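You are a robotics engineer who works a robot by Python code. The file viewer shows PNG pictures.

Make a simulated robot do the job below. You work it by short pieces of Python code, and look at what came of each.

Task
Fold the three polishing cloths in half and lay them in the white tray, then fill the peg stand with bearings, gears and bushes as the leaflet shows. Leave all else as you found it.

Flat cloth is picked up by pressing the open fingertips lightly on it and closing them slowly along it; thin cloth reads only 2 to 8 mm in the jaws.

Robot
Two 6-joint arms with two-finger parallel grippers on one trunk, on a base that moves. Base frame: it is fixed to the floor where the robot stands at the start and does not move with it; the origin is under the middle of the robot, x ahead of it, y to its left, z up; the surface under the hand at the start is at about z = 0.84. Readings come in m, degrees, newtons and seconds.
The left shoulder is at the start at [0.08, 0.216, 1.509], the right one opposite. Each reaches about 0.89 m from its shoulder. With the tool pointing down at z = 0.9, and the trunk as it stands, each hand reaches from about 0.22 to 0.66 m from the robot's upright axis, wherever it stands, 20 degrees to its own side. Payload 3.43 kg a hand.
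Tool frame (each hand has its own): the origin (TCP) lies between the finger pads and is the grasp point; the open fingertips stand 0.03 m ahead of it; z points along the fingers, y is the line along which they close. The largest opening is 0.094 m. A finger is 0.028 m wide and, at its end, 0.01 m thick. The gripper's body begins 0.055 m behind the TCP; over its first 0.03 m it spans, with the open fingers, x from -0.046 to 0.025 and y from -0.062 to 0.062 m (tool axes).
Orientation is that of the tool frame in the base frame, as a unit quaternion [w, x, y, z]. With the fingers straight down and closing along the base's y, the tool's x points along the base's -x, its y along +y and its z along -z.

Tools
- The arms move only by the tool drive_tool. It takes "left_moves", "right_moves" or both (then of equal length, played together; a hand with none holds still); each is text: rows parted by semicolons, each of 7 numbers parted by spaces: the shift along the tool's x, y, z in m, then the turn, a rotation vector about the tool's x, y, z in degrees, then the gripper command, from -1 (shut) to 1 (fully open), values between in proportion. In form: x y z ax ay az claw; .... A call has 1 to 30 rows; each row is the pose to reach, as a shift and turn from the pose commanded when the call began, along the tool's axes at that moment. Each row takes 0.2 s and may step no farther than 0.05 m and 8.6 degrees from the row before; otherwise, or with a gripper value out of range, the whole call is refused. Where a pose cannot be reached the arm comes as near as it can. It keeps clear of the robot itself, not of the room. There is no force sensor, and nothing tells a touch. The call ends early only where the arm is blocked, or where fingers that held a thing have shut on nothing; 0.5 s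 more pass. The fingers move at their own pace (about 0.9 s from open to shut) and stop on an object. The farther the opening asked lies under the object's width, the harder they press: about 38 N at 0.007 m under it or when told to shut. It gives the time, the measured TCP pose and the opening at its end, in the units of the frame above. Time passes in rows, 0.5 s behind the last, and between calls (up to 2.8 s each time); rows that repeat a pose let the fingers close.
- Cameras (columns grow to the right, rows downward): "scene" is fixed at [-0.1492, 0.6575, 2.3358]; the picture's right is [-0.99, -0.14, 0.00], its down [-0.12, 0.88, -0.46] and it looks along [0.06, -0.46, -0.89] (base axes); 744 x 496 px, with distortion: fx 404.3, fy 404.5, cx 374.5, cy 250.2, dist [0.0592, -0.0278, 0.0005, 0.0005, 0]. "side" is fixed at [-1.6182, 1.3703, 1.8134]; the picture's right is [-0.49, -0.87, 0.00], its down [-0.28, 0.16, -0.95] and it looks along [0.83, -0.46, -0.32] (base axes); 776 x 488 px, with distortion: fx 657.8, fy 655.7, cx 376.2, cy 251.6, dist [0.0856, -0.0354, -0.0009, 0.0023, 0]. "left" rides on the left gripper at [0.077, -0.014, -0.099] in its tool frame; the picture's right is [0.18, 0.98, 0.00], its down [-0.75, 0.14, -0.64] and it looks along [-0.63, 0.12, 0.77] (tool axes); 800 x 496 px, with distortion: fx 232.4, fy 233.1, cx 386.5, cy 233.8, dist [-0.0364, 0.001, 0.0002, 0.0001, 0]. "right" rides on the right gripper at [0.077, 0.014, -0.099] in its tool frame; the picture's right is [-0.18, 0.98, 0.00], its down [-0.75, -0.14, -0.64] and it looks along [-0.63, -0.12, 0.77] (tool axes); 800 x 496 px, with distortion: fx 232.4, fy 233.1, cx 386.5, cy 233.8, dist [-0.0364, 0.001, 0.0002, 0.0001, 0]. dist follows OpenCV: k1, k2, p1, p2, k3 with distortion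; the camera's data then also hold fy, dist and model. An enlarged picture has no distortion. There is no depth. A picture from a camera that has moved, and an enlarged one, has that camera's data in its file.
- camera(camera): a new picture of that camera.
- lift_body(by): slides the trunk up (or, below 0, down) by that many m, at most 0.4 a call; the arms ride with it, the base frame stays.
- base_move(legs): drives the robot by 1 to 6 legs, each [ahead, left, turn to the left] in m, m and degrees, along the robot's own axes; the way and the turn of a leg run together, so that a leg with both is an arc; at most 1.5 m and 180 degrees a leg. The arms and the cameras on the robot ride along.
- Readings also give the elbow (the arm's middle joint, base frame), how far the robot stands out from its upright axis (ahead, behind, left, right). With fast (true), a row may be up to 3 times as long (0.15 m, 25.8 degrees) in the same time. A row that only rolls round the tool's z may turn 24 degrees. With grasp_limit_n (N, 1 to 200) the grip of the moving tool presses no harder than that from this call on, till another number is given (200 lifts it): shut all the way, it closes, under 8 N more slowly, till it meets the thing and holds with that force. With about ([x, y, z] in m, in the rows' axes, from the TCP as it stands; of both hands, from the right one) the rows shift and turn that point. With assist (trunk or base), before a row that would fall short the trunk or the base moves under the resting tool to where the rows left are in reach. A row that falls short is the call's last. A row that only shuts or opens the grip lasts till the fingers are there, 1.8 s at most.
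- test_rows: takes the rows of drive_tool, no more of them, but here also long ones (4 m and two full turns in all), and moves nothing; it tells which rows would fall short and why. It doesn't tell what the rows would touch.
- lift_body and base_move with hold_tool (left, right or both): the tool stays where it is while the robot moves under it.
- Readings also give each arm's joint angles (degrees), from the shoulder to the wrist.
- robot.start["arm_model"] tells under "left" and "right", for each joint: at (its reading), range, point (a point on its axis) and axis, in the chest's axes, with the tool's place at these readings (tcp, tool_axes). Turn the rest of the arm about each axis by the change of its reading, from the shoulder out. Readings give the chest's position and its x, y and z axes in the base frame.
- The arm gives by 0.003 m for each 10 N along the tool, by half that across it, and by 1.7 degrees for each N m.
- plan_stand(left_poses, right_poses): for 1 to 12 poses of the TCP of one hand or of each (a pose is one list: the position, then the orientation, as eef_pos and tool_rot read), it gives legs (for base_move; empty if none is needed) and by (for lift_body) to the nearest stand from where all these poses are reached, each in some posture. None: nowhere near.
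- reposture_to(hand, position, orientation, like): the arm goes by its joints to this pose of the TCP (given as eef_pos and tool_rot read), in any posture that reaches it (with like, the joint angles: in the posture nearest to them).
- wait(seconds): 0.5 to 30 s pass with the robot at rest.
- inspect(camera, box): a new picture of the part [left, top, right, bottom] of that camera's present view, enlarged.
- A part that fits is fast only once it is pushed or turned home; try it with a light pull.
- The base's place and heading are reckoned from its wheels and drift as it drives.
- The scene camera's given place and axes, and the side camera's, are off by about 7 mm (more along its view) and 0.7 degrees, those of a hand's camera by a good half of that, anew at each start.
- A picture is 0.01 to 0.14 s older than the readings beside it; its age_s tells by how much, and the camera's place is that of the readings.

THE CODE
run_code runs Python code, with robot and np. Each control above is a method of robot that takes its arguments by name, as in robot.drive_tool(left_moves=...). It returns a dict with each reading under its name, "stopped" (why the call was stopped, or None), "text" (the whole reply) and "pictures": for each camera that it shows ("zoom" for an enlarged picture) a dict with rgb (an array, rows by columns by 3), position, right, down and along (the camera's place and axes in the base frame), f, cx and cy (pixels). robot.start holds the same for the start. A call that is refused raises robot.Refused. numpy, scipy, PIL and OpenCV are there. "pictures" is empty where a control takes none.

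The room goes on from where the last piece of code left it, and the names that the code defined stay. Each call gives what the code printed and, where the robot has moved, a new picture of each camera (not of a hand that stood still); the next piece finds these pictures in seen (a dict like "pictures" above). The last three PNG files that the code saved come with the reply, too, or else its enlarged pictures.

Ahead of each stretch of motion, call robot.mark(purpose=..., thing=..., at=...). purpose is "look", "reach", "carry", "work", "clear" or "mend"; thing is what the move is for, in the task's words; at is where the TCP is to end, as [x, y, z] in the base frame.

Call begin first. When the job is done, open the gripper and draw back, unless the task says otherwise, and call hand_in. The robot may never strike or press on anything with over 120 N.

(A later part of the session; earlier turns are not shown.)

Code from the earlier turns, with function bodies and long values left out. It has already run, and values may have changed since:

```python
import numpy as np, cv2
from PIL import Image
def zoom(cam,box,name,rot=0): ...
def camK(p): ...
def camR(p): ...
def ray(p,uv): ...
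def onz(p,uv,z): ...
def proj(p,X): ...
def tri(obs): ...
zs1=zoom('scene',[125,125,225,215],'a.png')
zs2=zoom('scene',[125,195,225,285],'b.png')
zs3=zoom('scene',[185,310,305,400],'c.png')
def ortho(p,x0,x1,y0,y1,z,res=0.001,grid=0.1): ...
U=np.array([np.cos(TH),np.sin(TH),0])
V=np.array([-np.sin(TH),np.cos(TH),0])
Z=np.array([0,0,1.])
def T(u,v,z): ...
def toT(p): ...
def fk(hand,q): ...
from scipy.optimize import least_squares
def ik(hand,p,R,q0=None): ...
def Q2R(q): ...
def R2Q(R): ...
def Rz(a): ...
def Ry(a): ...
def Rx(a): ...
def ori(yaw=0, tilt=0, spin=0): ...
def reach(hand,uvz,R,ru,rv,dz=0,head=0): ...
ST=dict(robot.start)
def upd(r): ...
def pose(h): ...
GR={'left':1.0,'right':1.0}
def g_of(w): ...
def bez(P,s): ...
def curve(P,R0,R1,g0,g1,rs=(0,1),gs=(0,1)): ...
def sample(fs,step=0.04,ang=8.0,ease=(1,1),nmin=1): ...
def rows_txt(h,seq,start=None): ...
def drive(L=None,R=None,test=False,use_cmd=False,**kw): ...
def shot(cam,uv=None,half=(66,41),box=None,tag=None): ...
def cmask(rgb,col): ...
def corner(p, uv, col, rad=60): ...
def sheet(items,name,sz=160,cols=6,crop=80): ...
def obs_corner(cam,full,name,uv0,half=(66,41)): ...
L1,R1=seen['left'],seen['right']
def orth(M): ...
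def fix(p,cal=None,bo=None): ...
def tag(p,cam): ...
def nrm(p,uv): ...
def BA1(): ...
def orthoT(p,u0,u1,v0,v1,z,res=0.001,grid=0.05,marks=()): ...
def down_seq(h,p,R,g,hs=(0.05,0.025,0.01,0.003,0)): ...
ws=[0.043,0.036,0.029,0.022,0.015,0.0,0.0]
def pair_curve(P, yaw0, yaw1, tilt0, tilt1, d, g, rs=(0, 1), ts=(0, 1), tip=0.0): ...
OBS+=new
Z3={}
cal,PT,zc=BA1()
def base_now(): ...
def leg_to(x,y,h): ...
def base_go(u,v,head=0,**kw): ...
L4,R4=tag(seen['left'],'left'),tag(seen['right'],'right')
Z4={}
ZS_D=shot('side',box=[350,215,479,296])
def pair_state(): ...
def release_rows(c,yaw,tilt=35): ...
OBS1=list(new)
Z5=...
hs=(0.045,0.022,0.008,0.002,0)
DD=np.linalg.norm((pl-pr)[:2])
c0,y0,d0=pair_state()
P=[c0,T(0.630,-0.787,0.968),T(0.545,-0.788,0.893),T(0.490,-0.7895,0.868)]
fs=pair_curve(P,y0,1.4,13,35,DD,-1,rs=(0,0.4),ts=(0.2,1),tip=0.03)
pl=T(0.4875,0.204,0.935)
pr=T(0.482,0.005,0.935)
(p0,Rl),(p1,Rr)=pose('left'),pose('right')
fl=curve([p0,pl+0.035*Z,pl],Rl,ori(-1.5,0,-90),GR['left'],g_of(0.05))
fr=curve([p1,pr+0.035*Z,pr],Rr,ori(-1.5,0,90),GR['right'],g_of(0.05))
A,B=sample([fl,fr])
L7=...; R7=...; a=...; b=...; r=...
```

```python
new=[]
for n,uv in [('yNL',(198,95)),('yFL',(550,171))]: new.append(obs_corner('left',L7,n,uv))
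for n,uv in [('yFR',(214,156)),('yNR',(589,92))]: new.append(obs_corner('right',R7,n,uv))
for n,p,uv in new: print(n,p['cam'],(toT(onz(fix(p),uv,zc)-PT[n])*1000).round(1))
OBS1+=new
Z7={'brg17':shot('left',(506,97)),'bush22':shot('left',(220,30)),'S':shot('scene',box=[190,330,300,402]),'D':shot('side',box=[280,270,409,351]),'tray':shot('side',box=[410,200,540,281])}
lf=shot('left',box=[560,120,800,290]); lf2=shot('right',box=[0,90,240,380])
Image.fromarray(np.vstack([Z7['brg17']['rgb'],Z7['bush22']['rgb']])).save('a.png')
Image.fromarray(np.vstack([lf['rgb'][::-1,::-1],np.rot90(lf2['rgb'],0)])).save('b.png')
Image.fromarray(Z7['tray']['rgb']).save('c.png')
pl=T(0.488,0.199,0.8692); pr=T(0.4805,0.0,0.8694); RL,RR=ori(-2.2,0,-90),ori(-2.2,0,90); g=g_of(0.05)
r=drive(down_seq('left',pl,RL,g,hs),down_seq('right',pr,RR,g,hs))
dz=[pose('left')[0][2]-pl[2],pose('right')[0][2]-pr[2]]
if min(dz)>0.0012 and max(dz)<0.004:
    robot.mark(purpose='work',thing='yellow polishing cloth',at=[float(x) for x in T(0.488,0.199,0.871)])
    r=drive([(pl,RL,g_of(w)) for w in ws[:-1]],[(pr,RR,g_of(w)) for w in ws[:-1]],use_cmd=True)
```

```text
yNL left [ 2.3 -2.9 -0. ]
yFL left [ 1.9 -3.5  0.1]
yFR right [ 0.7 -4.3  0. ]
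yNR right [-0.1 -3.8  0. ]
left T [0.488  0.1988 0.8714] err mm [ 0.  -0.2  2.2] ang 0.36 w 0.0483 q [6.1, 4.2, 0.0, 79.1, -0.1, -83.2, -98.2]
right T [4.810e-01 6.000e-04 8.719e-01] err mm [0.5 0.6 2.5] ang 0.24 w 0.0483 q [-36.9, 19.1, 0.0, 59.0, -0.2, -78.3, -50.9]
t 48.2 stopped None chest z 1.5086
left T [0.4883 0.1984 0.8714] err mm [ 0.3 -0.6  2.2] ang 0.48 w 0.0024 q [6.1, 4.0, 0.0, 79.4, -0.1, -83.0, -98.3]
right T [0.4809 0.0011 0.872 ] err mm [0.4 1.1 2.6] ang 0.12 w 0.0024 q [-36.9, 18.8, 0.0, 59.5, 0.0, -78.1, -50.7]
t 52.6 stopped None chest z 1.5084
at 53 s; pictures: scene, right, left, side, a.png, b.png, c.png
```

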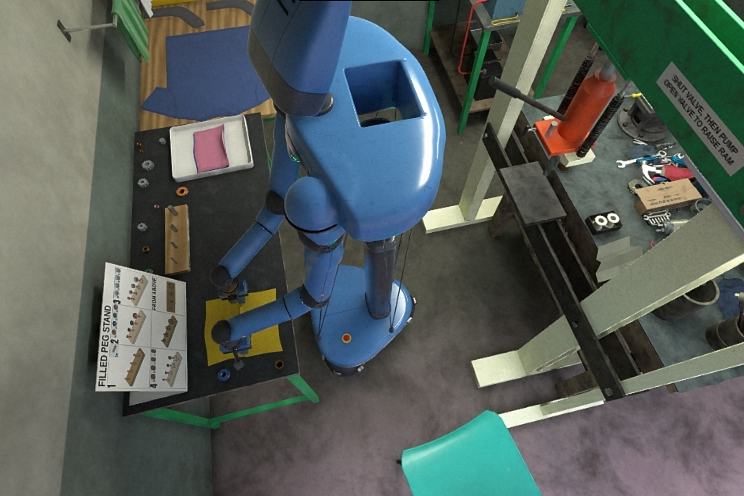

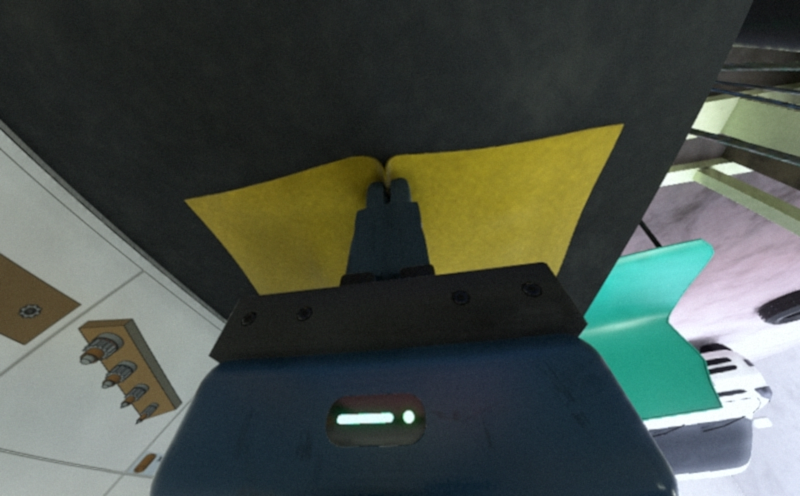

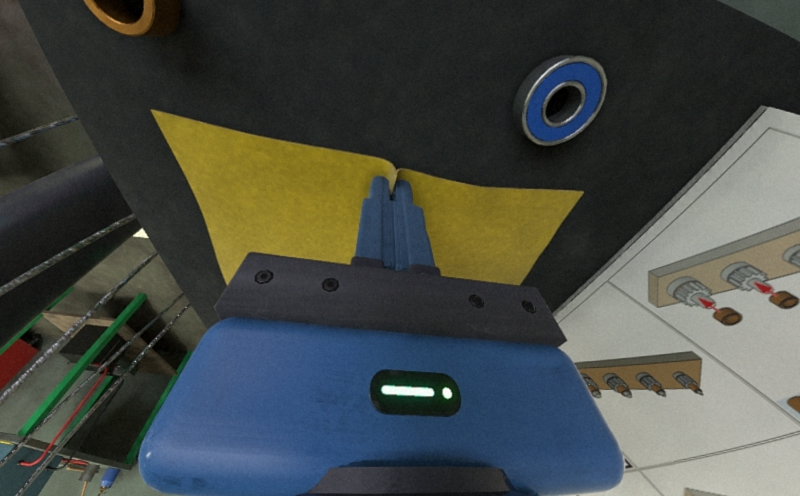

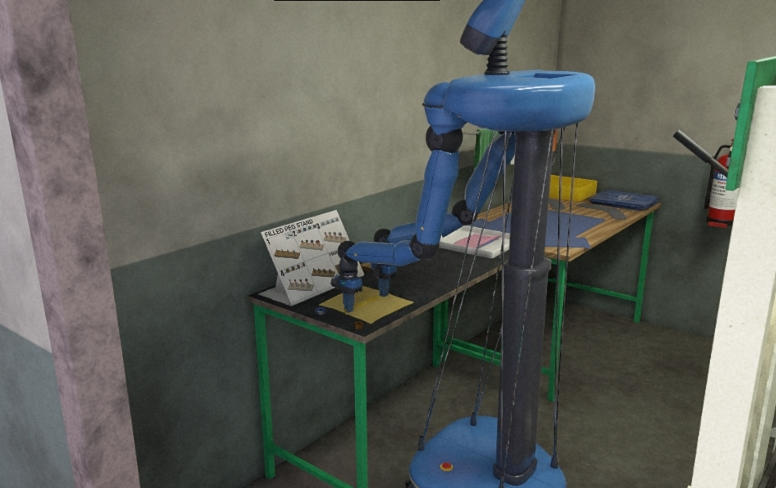

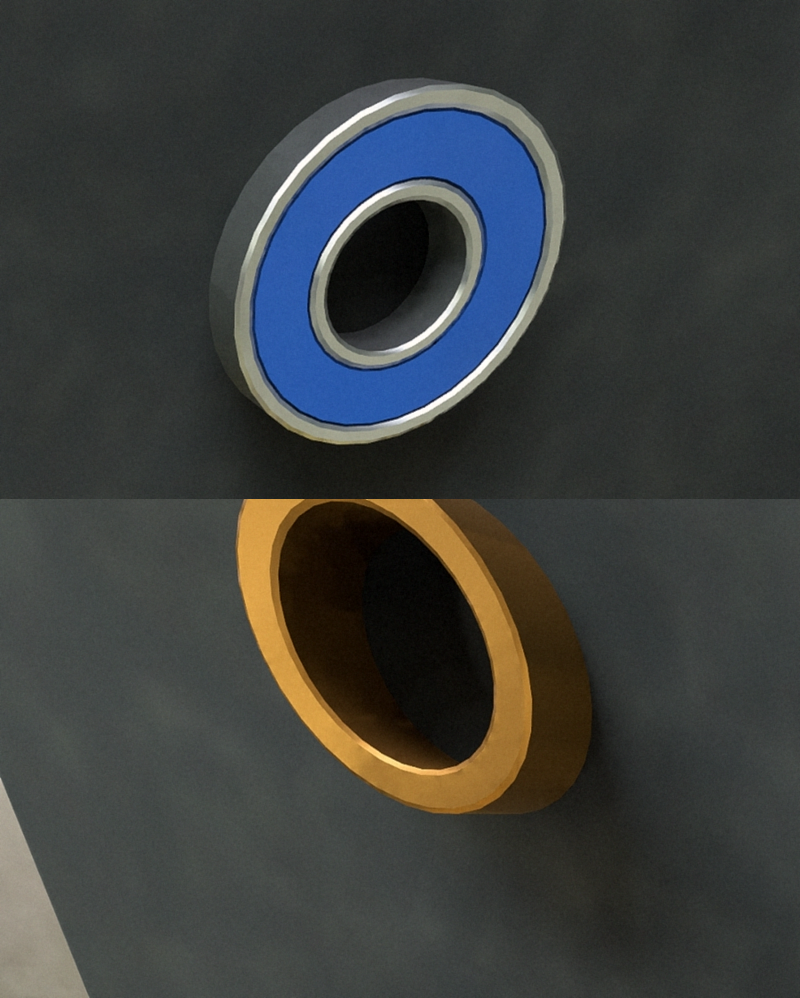

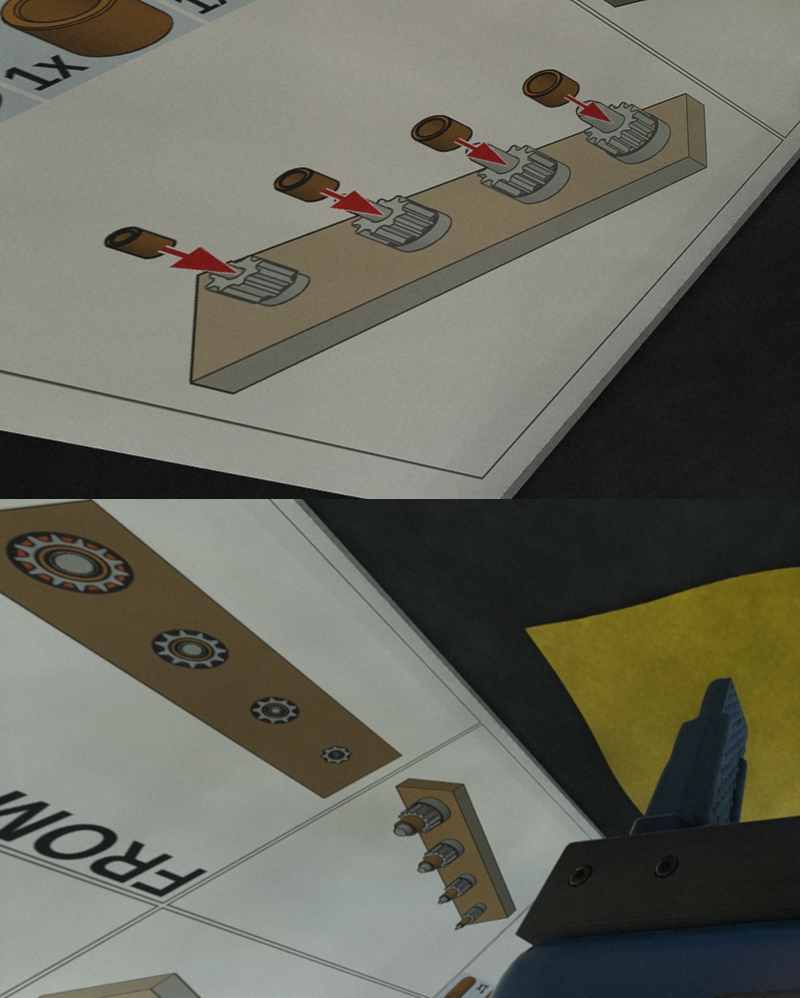

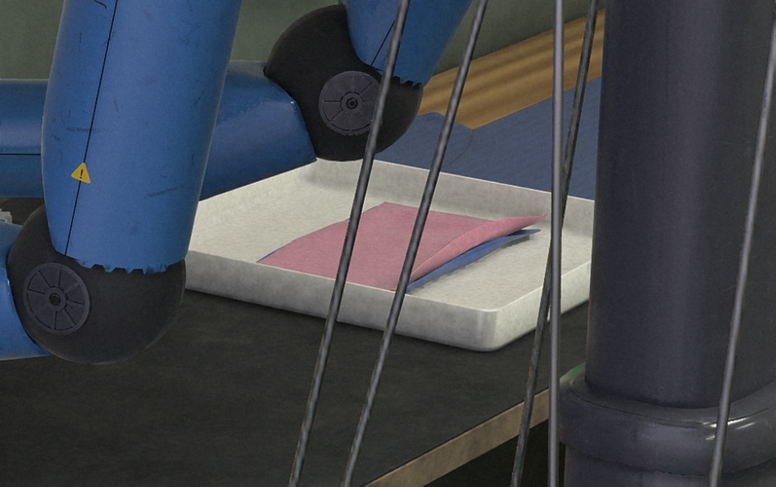

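```python
Z7['brg17b']=shot('left',(561,100),half=(80,50))
DD=np.linalg.norm((pl-pr)[:2]); c0=(pl+pr)/2-0.03*Z
P=[c0,c0+0.17*Z,T(0.51,0.09,1.05),T(0.56,0.0,1.045),T(0.605,-0.229,1.04)]
fs=pair_curve(P,-2.2,1.2,0,13,DD,-1,rs=(0.25,1),ts=(0.08,0.45),tip=0.03)
A,B=sample(fs,step=0.035); print(len(A))
r=drive(A,B,test=True,use_cmd=True)
if 'every row' in r['text']:
    robot.mark(purpose='carry',thing='yellow polishing cloth',at=[float(x) for x in T(0.455,-0.691,0.89)])
    r=drive(A,B,use_cmd=True)
    if r['stopped'] is None and min(ST['left_width'],ST['right_width'])>0.0015:
        Z8={'L':tag(robot.camera(camera='left')['pictures']['left'],'left'),'R':tag(robot.camera(camera='right')['pictures']['right'],'right')}
        Z8['Lp']=shot('left',box=[440,130,640,300]); Z8['Rp']=shot('right',box=[200,60,400,290])
        Image.fromarray(Z8['Lp']['rgb']).save('a.png');Image.fromarray(Z8['Rp']['rgb']).save('b.png')
        r=base_go(0.04,-0.616)
```

```text
16
every row is in reach
left T [ 0.5954 -0.131   1.0701] err mm [-0.8 -1.4  0.9] ang 0.36 w 0.0024 q [-33.9, 28.6, 0.0, 79.3, -7.6, -96.8, -56.5]
right T [ 0.6007 -0.3294  1.069 ] err mm [ 0.4 -0.7 -0.2] ang 0.49 w 0.0024 q [7.6, 16.3, 0.0, 98.3, 2.3, -101.9, -97.7]
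t 56.2 stopped None chest z 1.5084
leg [ 0.002 -0.557 -0.162]
t: 61.1
left_eef_pos: [0.8034, -0.4111, 1.07]
left_tool_rot: [0.065, 0.55, 0.827, 0.095]
left_width: 0.0024
left_joint angles: [-33.9, 28.5, 0.0, 79.3, -7.5, -96.8, -56.6]
left_elbow: [0.454, -0.363, 1.208]
right_eef_pos: [0.8807, -0.5938, 1.0702]
right_tool_rot: [-0.094, 0.826, -0.553, 0.061]
right_width: 0.0024
right_joint angles: [7.5, 16.3, 0.0, 98.4, 2.1, -102.0, -97.6]
right_elbow: [0.545, -0.687, 1.171]
trunk travel left (down, up): [-0.84, 0.0]
robot x, y, heading: [0.2569, -0.5484, 21.8]
stands out: [0.6, 0.34, 0.36, 0.38]
chest position: [0.2572, -0.5477, 1.5084]
chest axes: [[0.93, 0.3675, 0.0], [-0.3675, 0.93, -0.0013], [-0.0005, 0.0012, 1.0]]
base T [ 0.0396 -0.6038  1.5084] 0.16201347203147165
at 61 s; pictures: scene, right, left, side, a.png, b.png
```

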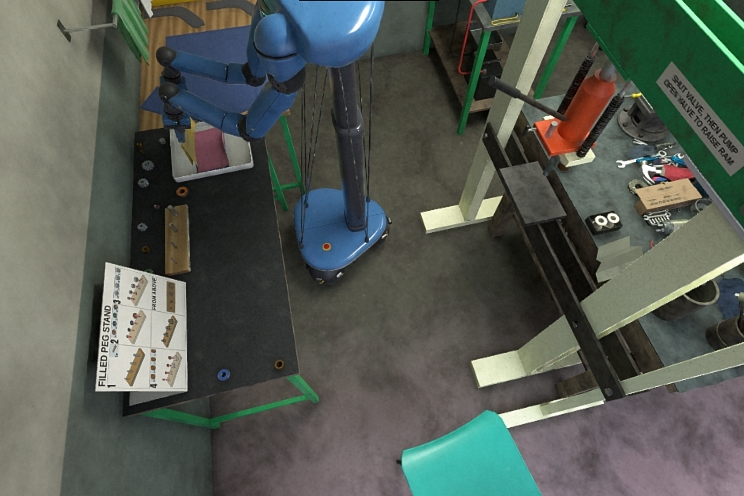

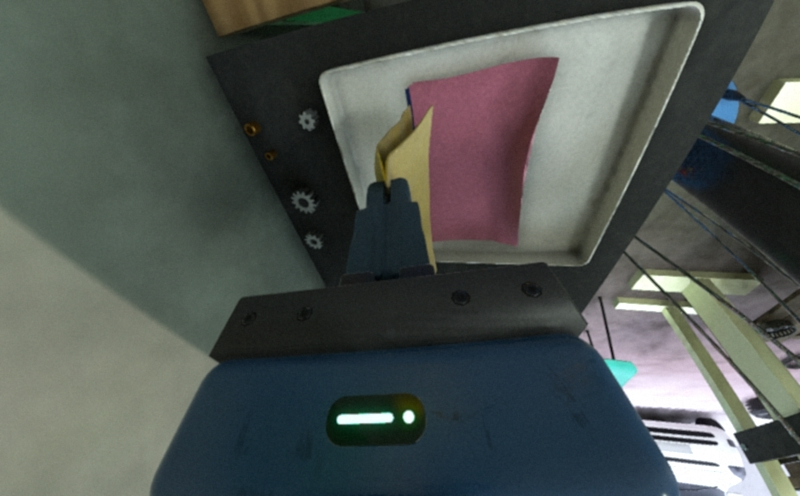

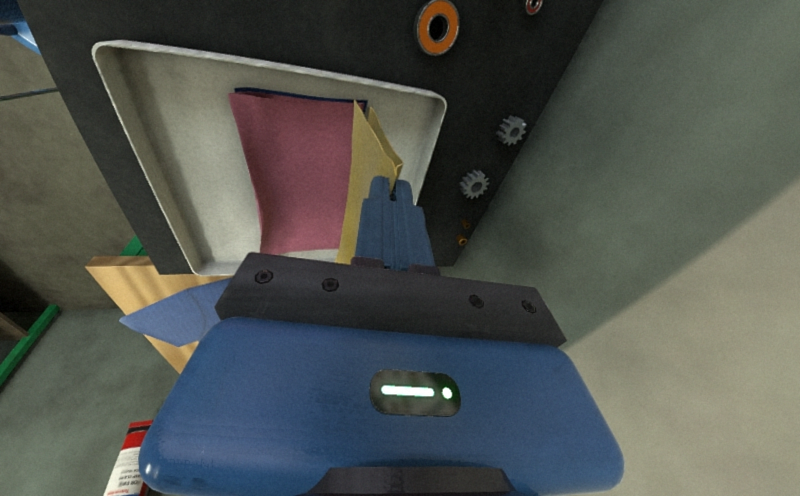

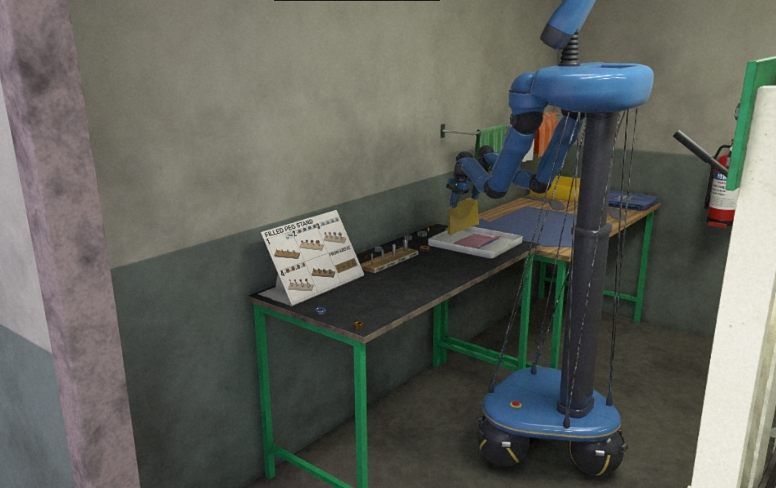

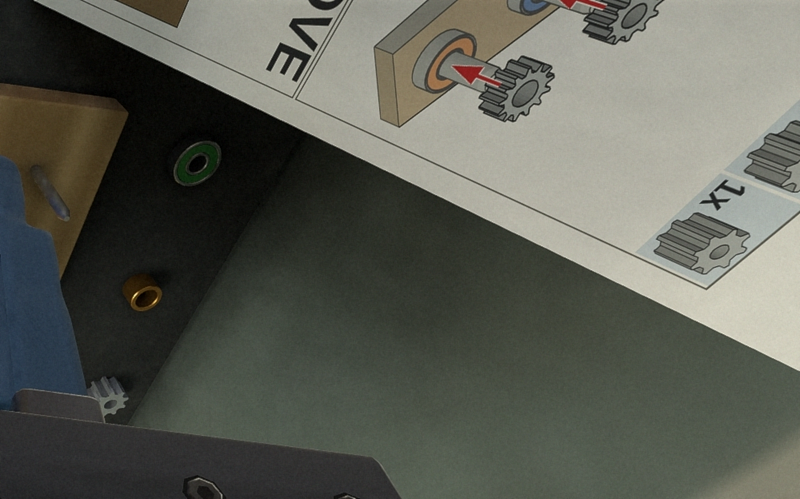

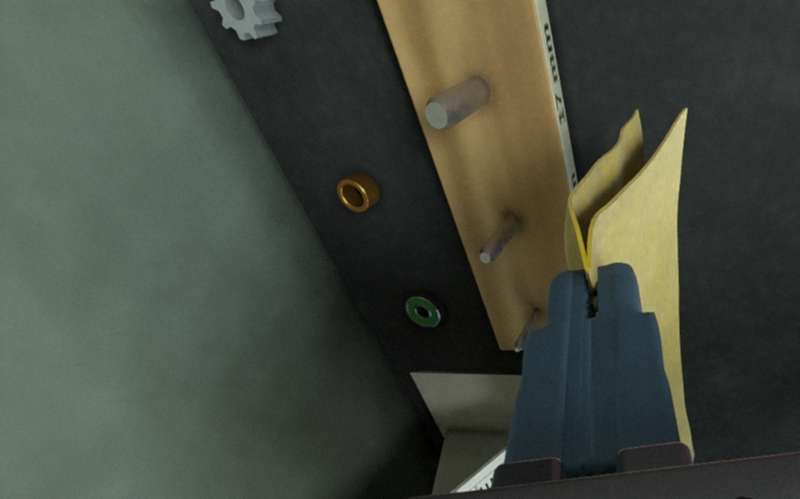

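```python
L9,R9=tag(seen['left'],'left'),tag(seen['right'],'right')
a=orthoT(fix(L9),0.32,0.76,-0.80,-0.60,0.875,0.0008)
b=orthoT(fix(R9),0.32,0.76,-0.98,-0.80,0.875,0.0008)
c=orthoT(fix(L9),0.32,0.76,-0.80,-0.60,0.85,0.0008)
d=orthoT(fix(R9),0.32,0.76,-0.98,-0.80,0.85,0.0008)
Image.fromarray(np.hstack([a,b,c,d])).save('b.png')
a=shot('side',box=[400,180,550,274]); Image.fromarray(a['rgb']).save('a.png')
c0,y0,d0=pair_state(); print(toT(c0),y0,d0)
print(toT(onz(fix(L9),[(355,100),(371,106)],0.907)),toT(onz(fix(R9),[(433,106),(409,107)],0.907)))
Z9={'brg22':shot('left',(438,41)),'brg8':shot('left',(534,41)),'g17':shot('left',(500,150),half=(80,50)),'Ra':shot('right',box=[220,95,350,176]),'Rb':shot('right',box=[250,180,380,261])}
```

```text
[ 0.6074317  -0.77491206  1.0408741 ] 1.4805666511429916 0.1982343634468704
[[ 0.59707756 -0.64629501  0.907     ]
 [ 0.61406874 -0.64909529  0.907     ]] [[ 0.59215254 -0.89650495  0.907     ]
 [ 0.61600317 -0.89829711  0.907     ]]
at 61 s; pictures: b.png, a.png
```

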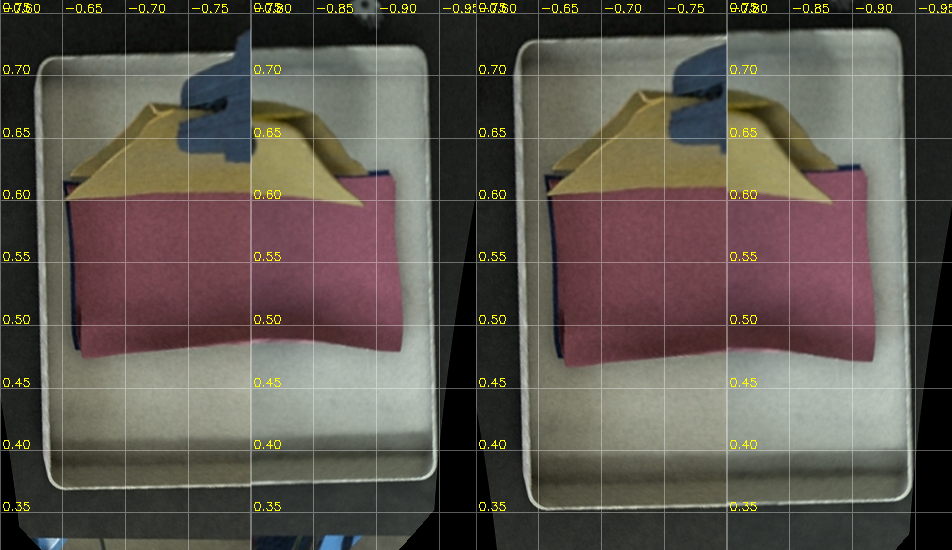

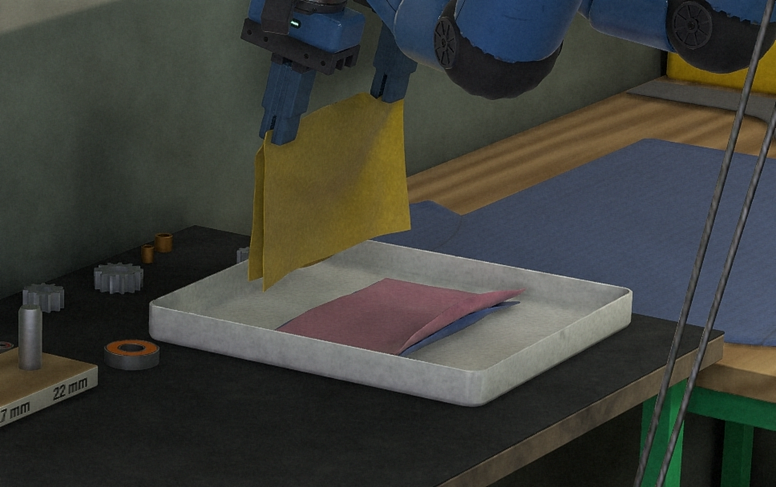

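```python
from scipy.interpolate import PchipInterpolator
wp=[(0.616,1.022),(0.620,1.001),(0.616,0.986),(0.602,0.977),(0.586,0.967),(0.570,0.955),(0.555,0.941),(0.540,0.927),(0.524,0.913),(0.508,0.900),(0.492,0.888),(0.478,0.878),(0.468,0.872),(0.464,0.870)]
A,B=[],[]
for i,(u,z) in enumerate(wp):
    v=-0.775+(-0.784+0.775)*min(1,(i+1)/2.5)-(0.62-u)*0.024*(i>1)
    tl=13+22*np.clip((i-1)/12,0,1); c=T(u,v,z)
    for out,sg in((A,1),(B,-1)):
        R=ori(1.4,tl,-90*sg); out.append((c+sg*DD/2*(Rz(1.4)@V)-0.03*R[:,2],R,-1))
PEND=c
r=drive(A,B)
a=shot('left',box=[340,105,530,223]); b=shot('right',box=[250,110,440,228])
Image.fromarray(np.vstack([a['rgb'],b['rgb']])).save('a.png')
a=shot('scene',box=[150,100,274,182]); Image.fromarray(a['rgb']).save('b.png')
```

```text
left T [ 0.4446 -0.6903  0.8946] err mm [ 0.2 -1.7  0. ] ang 0.22 w 0.0024 q [-55.7, 3.6, 0.0, 77.4, -32.2, -63.9, -22.9]
right T [ 0.4491 -0.8883  0.8942] err mm [-0.1 -0.6 -0.4] ang 0.23 w 0.0024 q [18.4, -19.1, 0.0, 99.1, 14.9, -47.6, -116.4]
t 64.7 stopped None chest z 1.5084
at 65 s; pictures: scene, right, left, side, a.png, b.png
```

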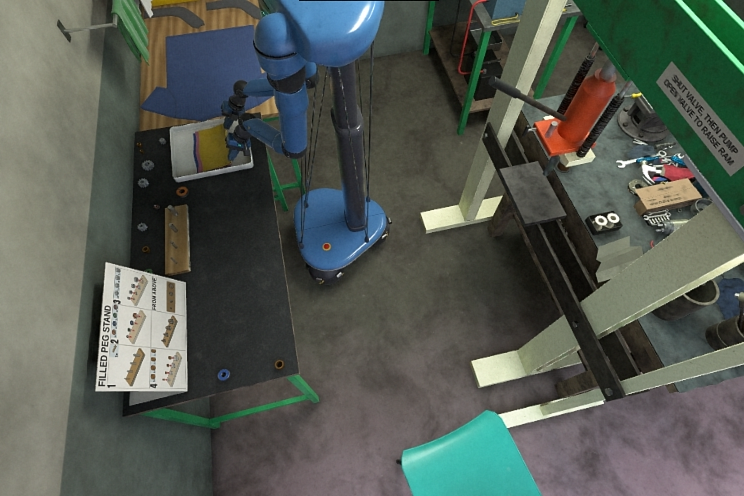

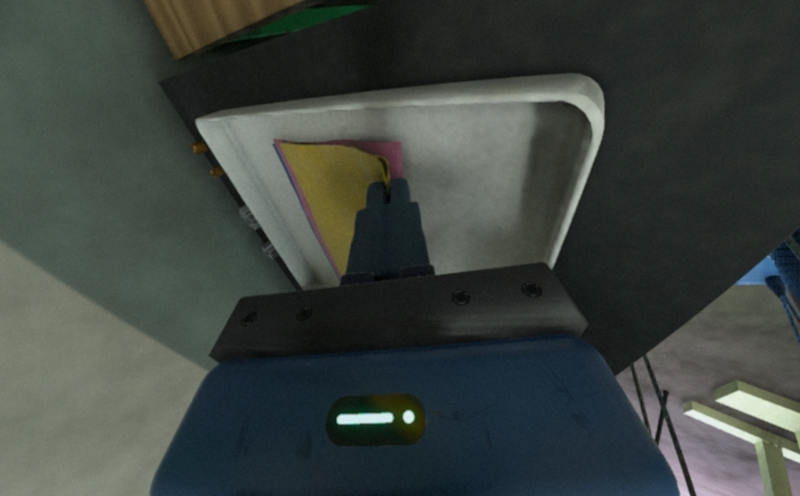

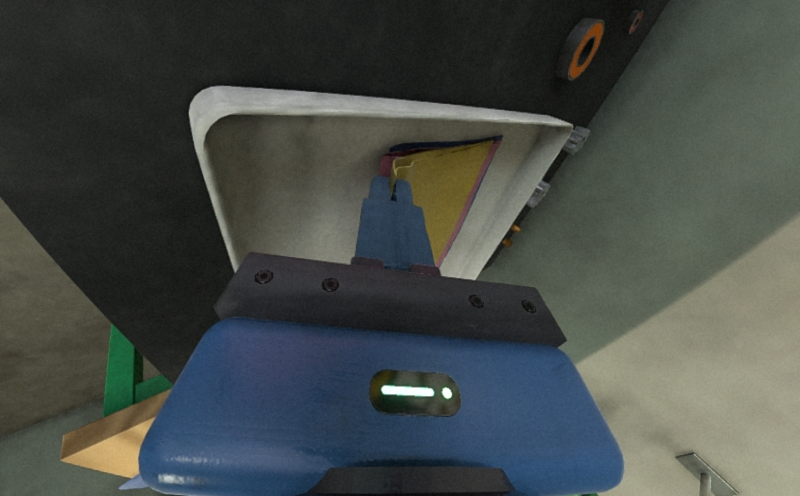

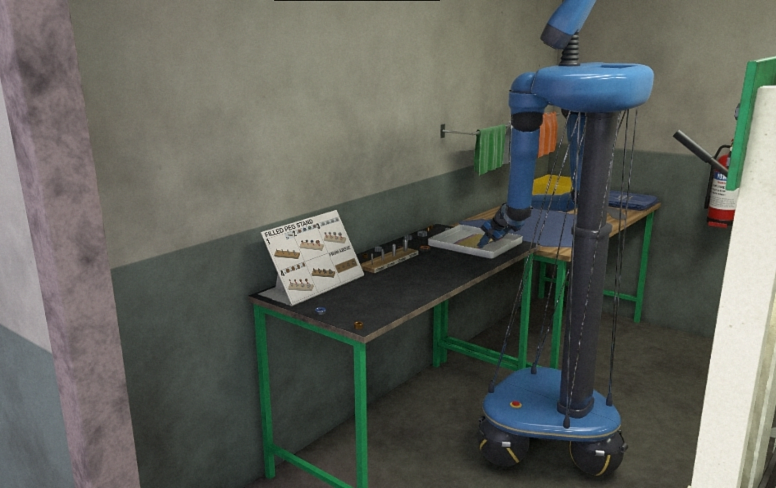

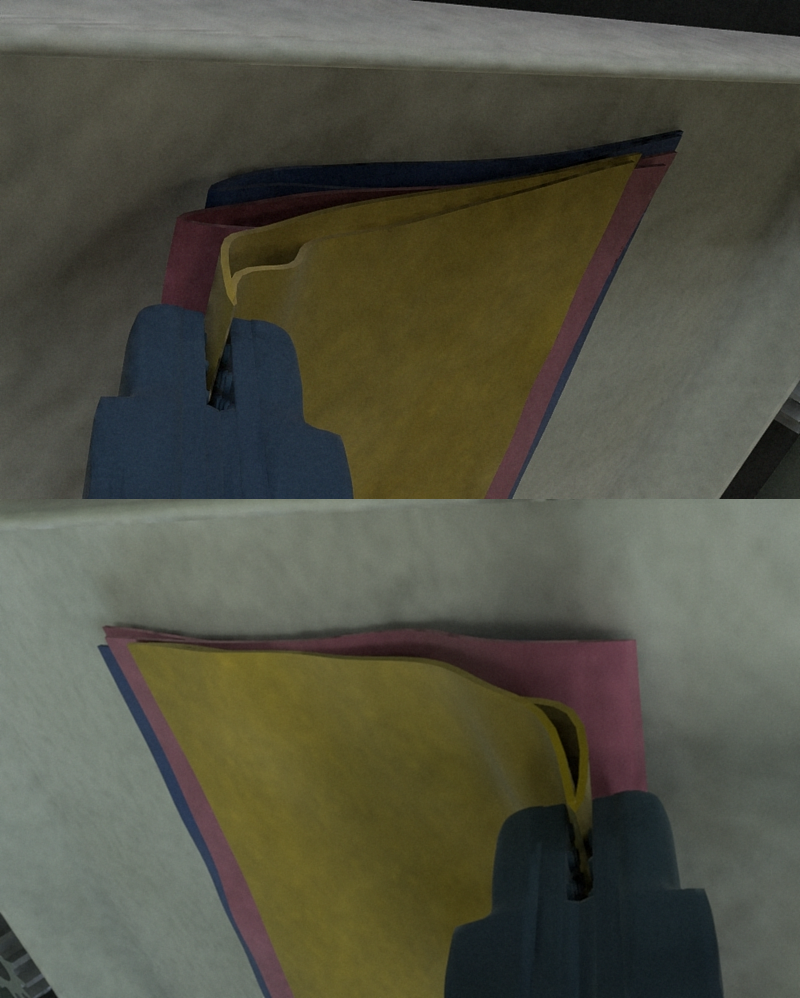

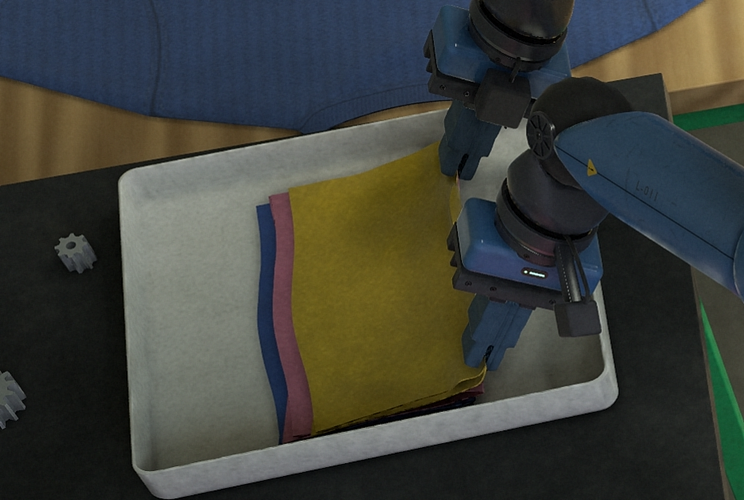

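```python
A,B=release_rows(PEND,1.4)
robot.mark(purpose='clear',thing='yellow polishing cloth',at=[float(x) for x in A[-1][0]])
r=drive(A,B,use_cmd=True)
a=shot('scene',box=[150,100,274,182]); Image.fromarray(a['rgb']).save('b.png')
a=shot('left',box=[330,70,570,219]); b=shot('right',box=[230,80,470,229])
Image.fromarray(np.vstack([a['rgb'],b['rgb']])).save('a.png')
a=shot('side',box=[410,200,540,281]); Image.fromarray(a['rgb']).save('c.png')
```

```text
left T [ 0.4338 -0.6894  0.8957] err mm [ 35.8   0.4 -51. ] ang 8.05 w 0.0185 q [-56.9, 2.5, 0.0, 78.9, -32.4, -65.0, -22.0]
right T [ 0.4244 -0.889   0.8973] err mm [ 21.5  -0.2 -49.4] ang 8.00 w 0.0185 q [20.8, -22.6, 0.0, 102.1, 16.8, -47.7, -119.7]
t 66.2 stopped None chest z 1.5084
at 66 s; pictures: scene, right, left, side, b.png, a.png, c.png
```

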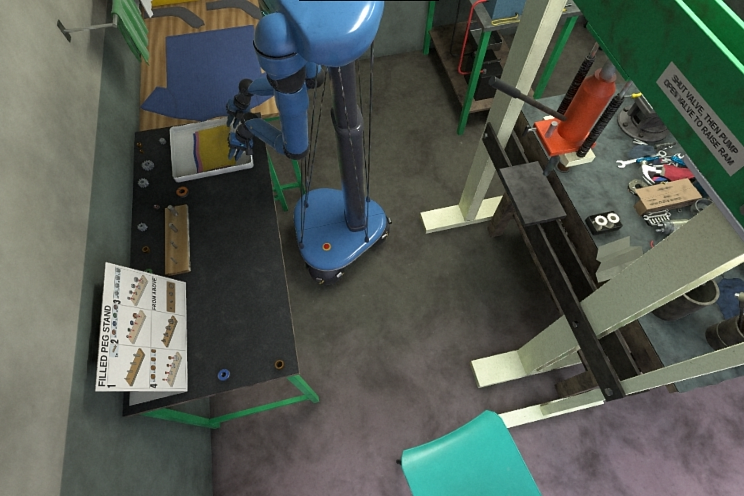

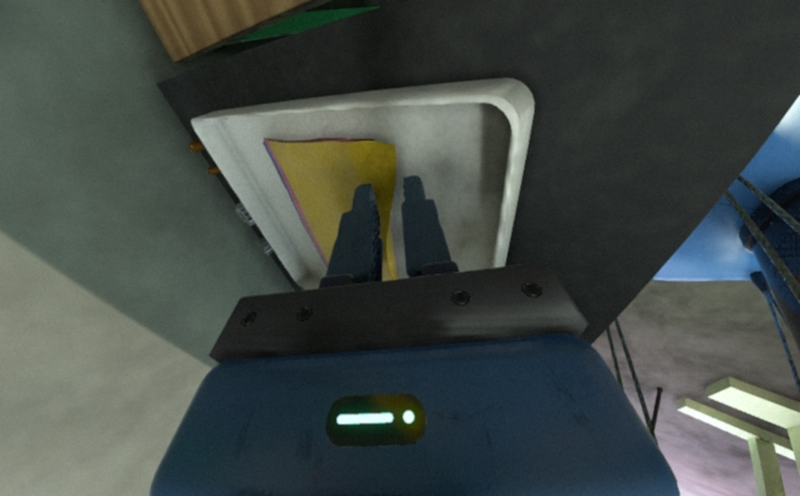

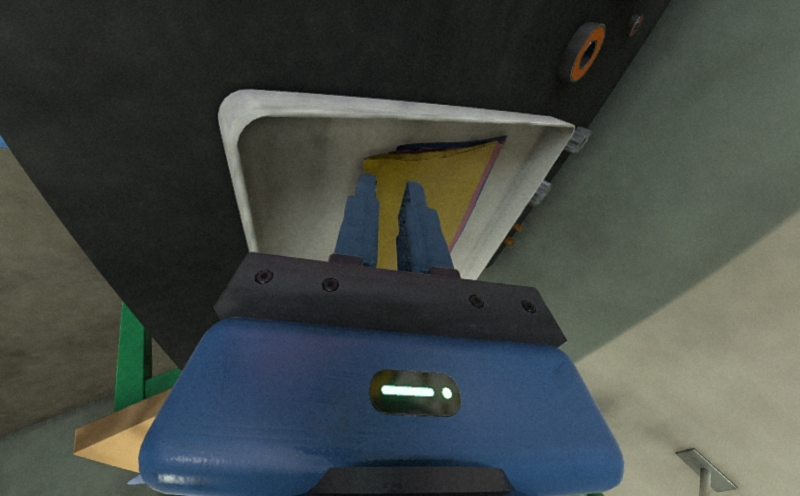

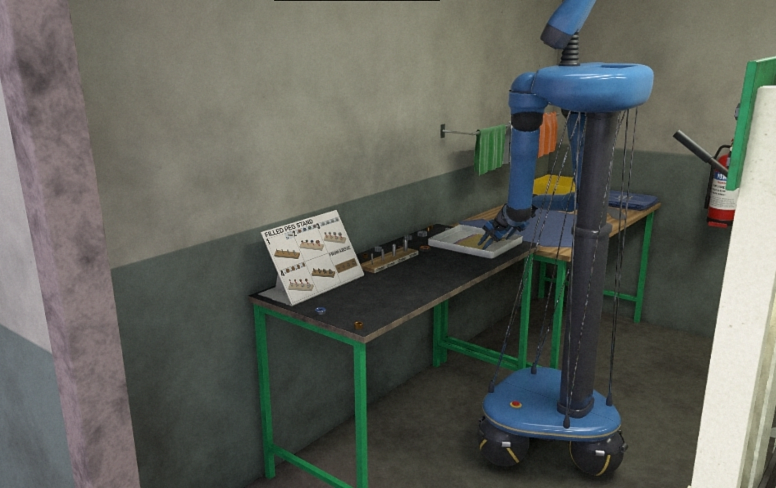

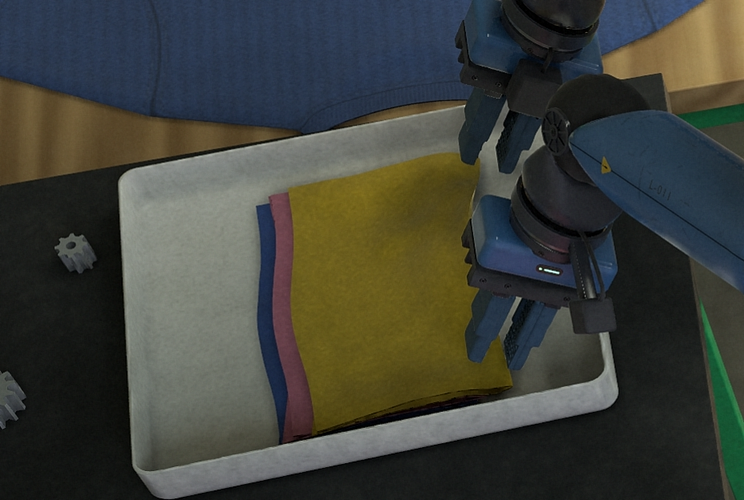

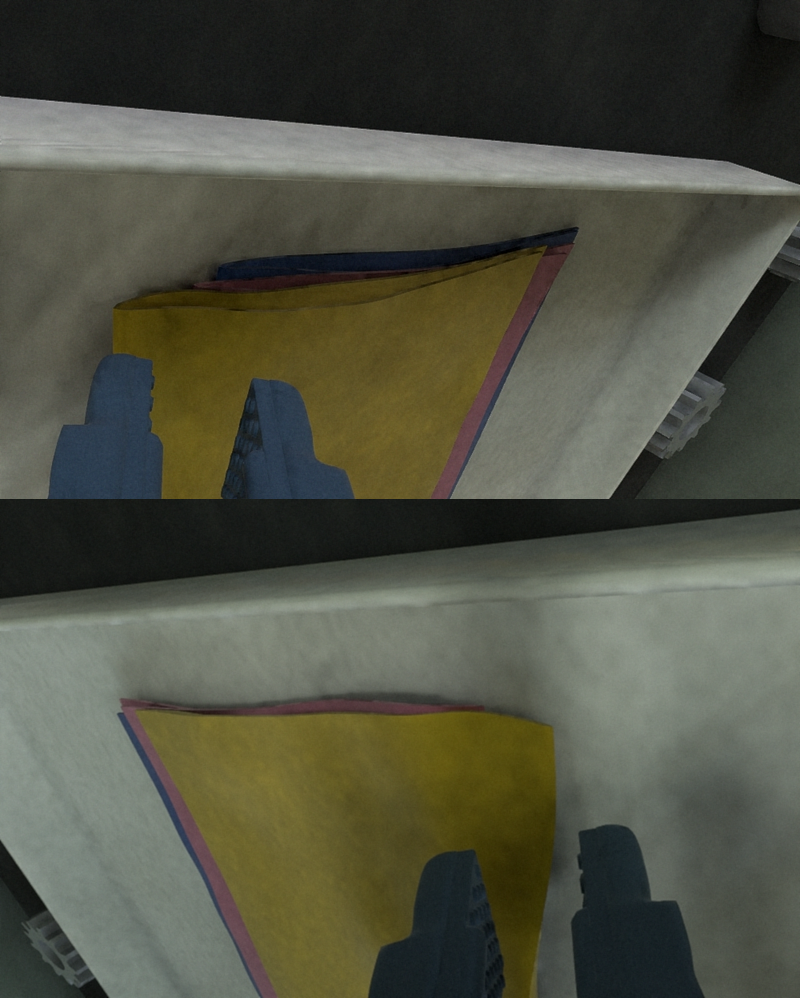

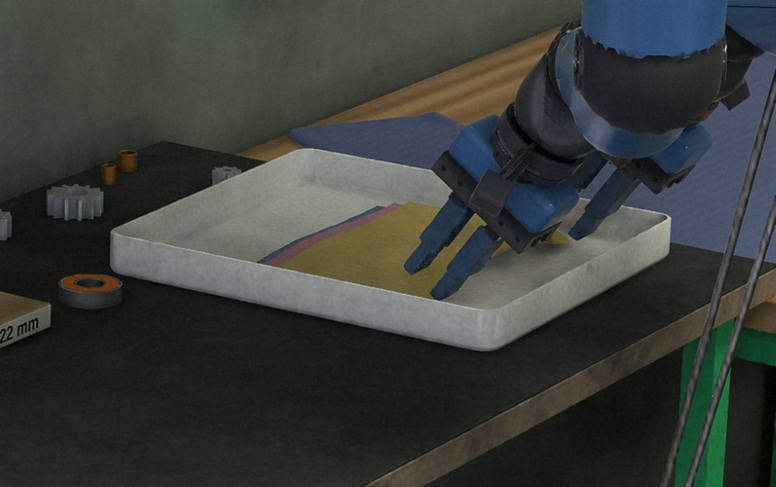

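```python
print(r['text'])
```

```text
t: 66.2
left_eef_pos: [0.6554, -0.4836, 0.8957]
left_tool_rot: [0.168, 0.527, 0.795, 0.25]
left_width: 0.0185
left_joint angles: [-56.9, 2.5, 0.0, 78.9, -32.4, -65.0, -22.0]
left_elbow: [0.296, -0.35, 1.148]
left hand out of reach, approached as far as the arm can: row 3 (row 3: the arm would meet the robot's body; short by 0.014 m and 0.0 degrees)
right_eef_pos: [0.7195, -0.6729, 0.8973]
right_tool_rot: [-0.25, 0.794, -0.528, 0.167]
right_width: 0.0185
right_joint angles: [20.8, -22.6, 0.0, 102.1, 16.8, -47.7, -119.7]
right_elbow: [0.306, -0.722, 1.16]
left joints allow a turn about the tool's z of: [150.0, -190.0]
right joints allow a turn about the tool's z of: [290.0, -50.0]
trunk travel left (down, up): [-0.84, 0.0]
robot x, y, heading: [0.257, -0.5485, 21.8]
stands out: [0.43, 0.34, 0.36, 0.39]
chest position: [0.2573, -0.5496, 1.5084]
chest axes: [[0.9301, 0.3673, 0.0005], [-0.3673, 0.9301, -0.0001], [-0.0005, -0.0001, 1.0]]
at 66 s; pictures: none, as the robot has not moved
```

```python
def lab(im,t):
    im=np.ascontiguousarray(im); cv2.putText(im,t,(3,14),0,0.5,(255,255,0),1); return im
def patch(p,c,half=0.035,res=0.0003):
    # ortho patch about point c (table coords u,v,z); up = +u, left = +v
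    return orthoT(p,c[0]-half,c[0]+half,c[1]-half,c[1]+half,c[2],res,grid=0)[:int(2*half/res)-1,:int(2*half/res)-1]
def tiles(ims,name,cols=5):
    h=max(i.shape[0] for i in ims); w=max(i.shape[1] for i in ims)
    ims=[np.pad(i,((0,h-i.shape[0]+2),(0,w-i.shape[1]+2),(0,0))) for i in ims]
    while len(ims)%cols: ims.append(np.zeros_like(ims[0]))
    Image.fromarray(np.vstack([np.hstack(ims[i:i+cols]) for i in range(0,len(ims),cols)])).save(name)
s1=fix(dict(zs1,cam='scene'));s2=fix(dict(zs2,cam='scene'));s3=fix(dict(zs3,cam='scene'))
F=fix
TR={'bush12':[(s1,(176,108)),(F(Z4['R_a']),(207,208)),(F(Z3['R_1']),(25,66))],
'bush8':[(s1,(188,145)),(F(Z4['R_a']),(318,359)),(F(Z3['R_1']),(188,181))],
'gear8':[(s1,(299,85)),(F(Z4['R_a']),(564,161)),(F(L4),(0,0))][:2],
'gear22':[(s1,(218,218)),(F(Z4['R_b']),(343,162)),(F(Z3['R_1']),(463,372))],
'gear17':[(s1,(192,316)),(F(Z4['R_b']),(391,381)),(F(Z3['R_2']),(143,233))],
'brg22':[(s1,(407,367)),(F(Z3['R_2']),(610,222)),(F(Z5['brg22']),(434,195))],
'brg8':[(s1,(269,451)),(F(Z3['R_2']),(570,460)),(F(Z3['L_pegs2']),(392,403))],
'gear12':[(s2,(188,173)),(F(Z3['L_pegs2']),(610,181)),(F(Z5['p17']),(485,449))],
'bush17':[(s2,(210,299)),(F(Z3['L_pegs1']),(604,370)),(F(Z8['Rp']),(353,195))],
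'brg12':[(F(Z8['Lp']),(198,164)),(F(Z8['Rp']),(423,312))],
'brg17':[(s3,(253,356)),(F(Z7['brg17']),(398,274))],
'bush22':[(s3,(559,306)),(F(Z7['bush22']),(385,138))],
'p22':[(s2,(344,66)),(F(Z3['L_pegs2']),(323,421)),(F(Z5['p22']),(472,364)),(F(ZS_D),(333,145))],
'p17':[(s2,(343,163)),(F(Z3['L_pegs2']),(372,186)),(F(Z5['p17']),(513,352)),(F(ZS_D),(265,174))],
'p12':[(s2,(346,260)),(F(Z3['L_pegs1']),(375,404)),(F(ZS_D),(199,204)),(F(Z8['Rp']),(484,257))],
'p8':[(s2,(350,349)),(F(ZS_D),(135,231)),(F(Z8['Lp']),(66,216))]}
POS={}
for n,o in TR.items():
    X,e=tri(o); POS[n]=toT(X); print(n,toT(X).round(4),(np.array(e)*1000).round(1))
print('stand top corner',toT(tri([(s2,(445,415)),(F(ZS_D),(148,324))])[0]),toT(tri([(s2,(433,53)),(F(ZS_D),(411,212))])[0]))
print('leaflet bottom R',toT(onz(F(R7),(59,47),0.842)),toT(onz(F(L1),(556,220),0.842)))
ZL=shot('scene',box=[95,250,195,312]);ZL2=shot('side',box=[300,200,400,290])
Image.fromarray(ZL['rgb']).save('a.png');Image.fromarray(ZL2['rgb']).save('b.png')
```

```text
bush12 [ 0.8729 -0.8869  0.8536] [1.  0.5 1.2]
bush8 [ 0.8625 -0.8433  0.8533] [1.  0.6 1. ]
gear8 [ 0.7696 -0.8873  0.8553] [0.2 0.2]
gear22 [ 0.8349 -0.754   0.856 ] [0.8 0.5 1.1]
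gear17 [ 0.8541 -0.6561  0.8561] [1.  0.8 0.9]
brg22 [ 0.6876 -0.5678  0.852 ] [0.2 0.6 0.7]
brg8 [ 0.7963 -0.5155  0.8472] [0.2 0.1 0.3]
gear12 [ 0.8521 -0.421   0.8577] [0.8 0.9 0.6]
bush17 [ 0.8394 -0.3098  0.8504] [1.3 1.  1.2]
brg12 [ 0.8276 -0.2059  0.8503] [0.3 0.3]
brg17 [0.5651 0.2706 0.8486] [1.9 1.9]
bush22 [0.3684 0.2847 0.8494] [2. 2.]
p22 [ 0.7103 -0.4437  0.9186] [0.4 0.5 0.3 0.5]
p17 [ 0.7122 -0.3605  0.9155] [0.9 0.4 0.2 0.6]
p12 [ 0.715  -0.2833  0.9098] [2.7 0.5 2.3 1.7]
p8 [ 0.7123 -0.2087  0.911 ] [2.7 0.1 2.8]
stand top corner [ 0.66622702 -0.16558618  0.86227461] [ 0.66590746 -0.48403385  0.86263815]
Traceback (most recent call last):
  File "code41", line 34, in <module>
    print('leaflet bottom R',toT(onz(F(R7),(59,47),0.842)),toT(onz(F(L1),(556,220),0.842)))
                                                                   ~^^^^
  File "code15", line 10, in fix
    c=p['cam']; o,Rc=NOM[c]; x=cal[c]
      ~^^^^^^^
KeyError: 'cam'
at 66 s; pictures: none, as the robot has not moved
```

```python
L1=tag(L1,'left'); L1['tool']=[o[1]['tool'] for o in OBS if o[1]['cam']=='left' and o[1]['t']==3.5][0]
print('leaflet bottom R',toT(onz(F(R7),(59,47),0.842)),toT(onz(F(L1),(556,220),0.842)))
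ZL=shot('scene',box=[95,250,195,312]);ZL2=shot('side',box=[300,200,400,290])
Image.fromarray(ZL['rgb']).save('b.png');Image.fromarray(ZL2['rgb']).save('c.png')
def rprofile(p,c,rs,n=120):
    th=np.linspace(0,2*np.pi,n,endpoint=False)
    P=T(*c)[None,None]+rs[None,:,None]*(np.cos(th)[:,None,None]*U+np.sin(th)[:,None,None]*V)
    uv=proj(p,P.reshape(-1,3)).reshape(n,len(rs),2).astype(np.float32)
    if '_bl' not in p: p['_bl']=cv2.GaussianBlur(p['rgb'].astype(np.float32),(0,0),0.9)
    im=cv2.remap(p['_bl'],uv[...,0],uv[...,1],cv2.INTER_LINEAR)
    H,W=p['rgb'].shape[:2]; ok=((uv[...,0]>1)&(uv[...,0]<W-2)&(uv[...,1]>1)&(uv[...,1]<H-2)).all(1)
    return th,im,ok
def fitcircle(p,c,r,tol=0.0012,w=None,arc=None,its=4):
    # circle on the level plane z=c[2]; w: colour weights (signed, outward gradient), None = any edge
    c=np.array(c,float)
    for it in range(its):
        t=tol if it==0 else max(tol*0.5**it,0.0003)
        rs=np.arange(r-t,r+t,0.00002); th,im,ok=rprofile(p,c,rs)
        if arc is not None: ok&=arc(np.degrees(th))
        g=np.gradient(im,axis=1); s=np.linalg.norm(g,axis=2) if w is None else g@np.array(w,float)
        s=cv2.GaussianBlur(s.astype(np.float32),(0,0),sigmaX=2.5,sigmaY=0.5)
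        j=s.argmax(1); st=s.max(1); ok&=(j>0)&(j<len(rs)-1)&(st>0.2*np.median(st[ok]))
        rr=rs[j][ok]; tt=th[ok]; pts=np.c_[c[0]+rr*np.cos(tt),c[1]+rr*np.sin(tt)]
        f=lambda x:np.hypot(pts[:,0]-x[0],pts[:,1]-x[1])-x[2]
        x=least_squares(f,[c[0],c[1],r],loss='cauchy',f_scale=0.00012,x_scale=0.001).x
        c[:2]=x[:2]; r=x[2]
    e=np.abs(f(x))
    return c,r,float((e<0.00015).sum()/120)
def show(p,c,rads,t,half=None,n=230):
    half=half or max(rads)*1.5+0.002; res=2*half/n
    im=np.ascontiguousarray(patch(p,c,half,res)); m=half/res
    for r in rads:
        for a in np.arange(0,360,10): im[int(round(m-r/res*np.cos(np.radians(a)))),int(round(m-r/res*np.sin(np.radians(a))))]=(0,255,0)
    cv2.drawMarker(im,(int(round(m)),int(round(m))),(255,0,0),cv2.MARKER_CROSS,8,1)
    return lab(im,t)
BEST={'bush12':1,'bush8':1,'gear8':1,'gear22':1,'gear17':1,'brg22':1,'brg8':2,'gear12':1,'bush17':1,'brg12':1,'brg17':1,'bush22':1,'p22':1,'p17':1,'p12':1}
ims=[]
for n,i in BEST.items():
    p,uv=TR[n][i]; c=toT(onz(p,uv,POS[n][2])); d=int(''.join(ch for ch in n if ch.isdigit()))
    im=orthoT(p,c[0]-0.03,c[0]+0.03,c[1]-0.03,c[1]+0.03,c[2],0.00025,grid=0)[:240,:240].copy()
    for k in range(0,240,20): cv2.line(im,(k,116),(k,124),(0,255,0),1)
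    ims.append(lab(im,n))
tiles(ims,'a.png',5)
```

```text
leaflet bottom R [ 0.68814055 -0.12672844  0.842     ] [ 0.68809186 -0.11973009  0.842     ]
at 66 s; pictures: b.png, c.png, a.png
```

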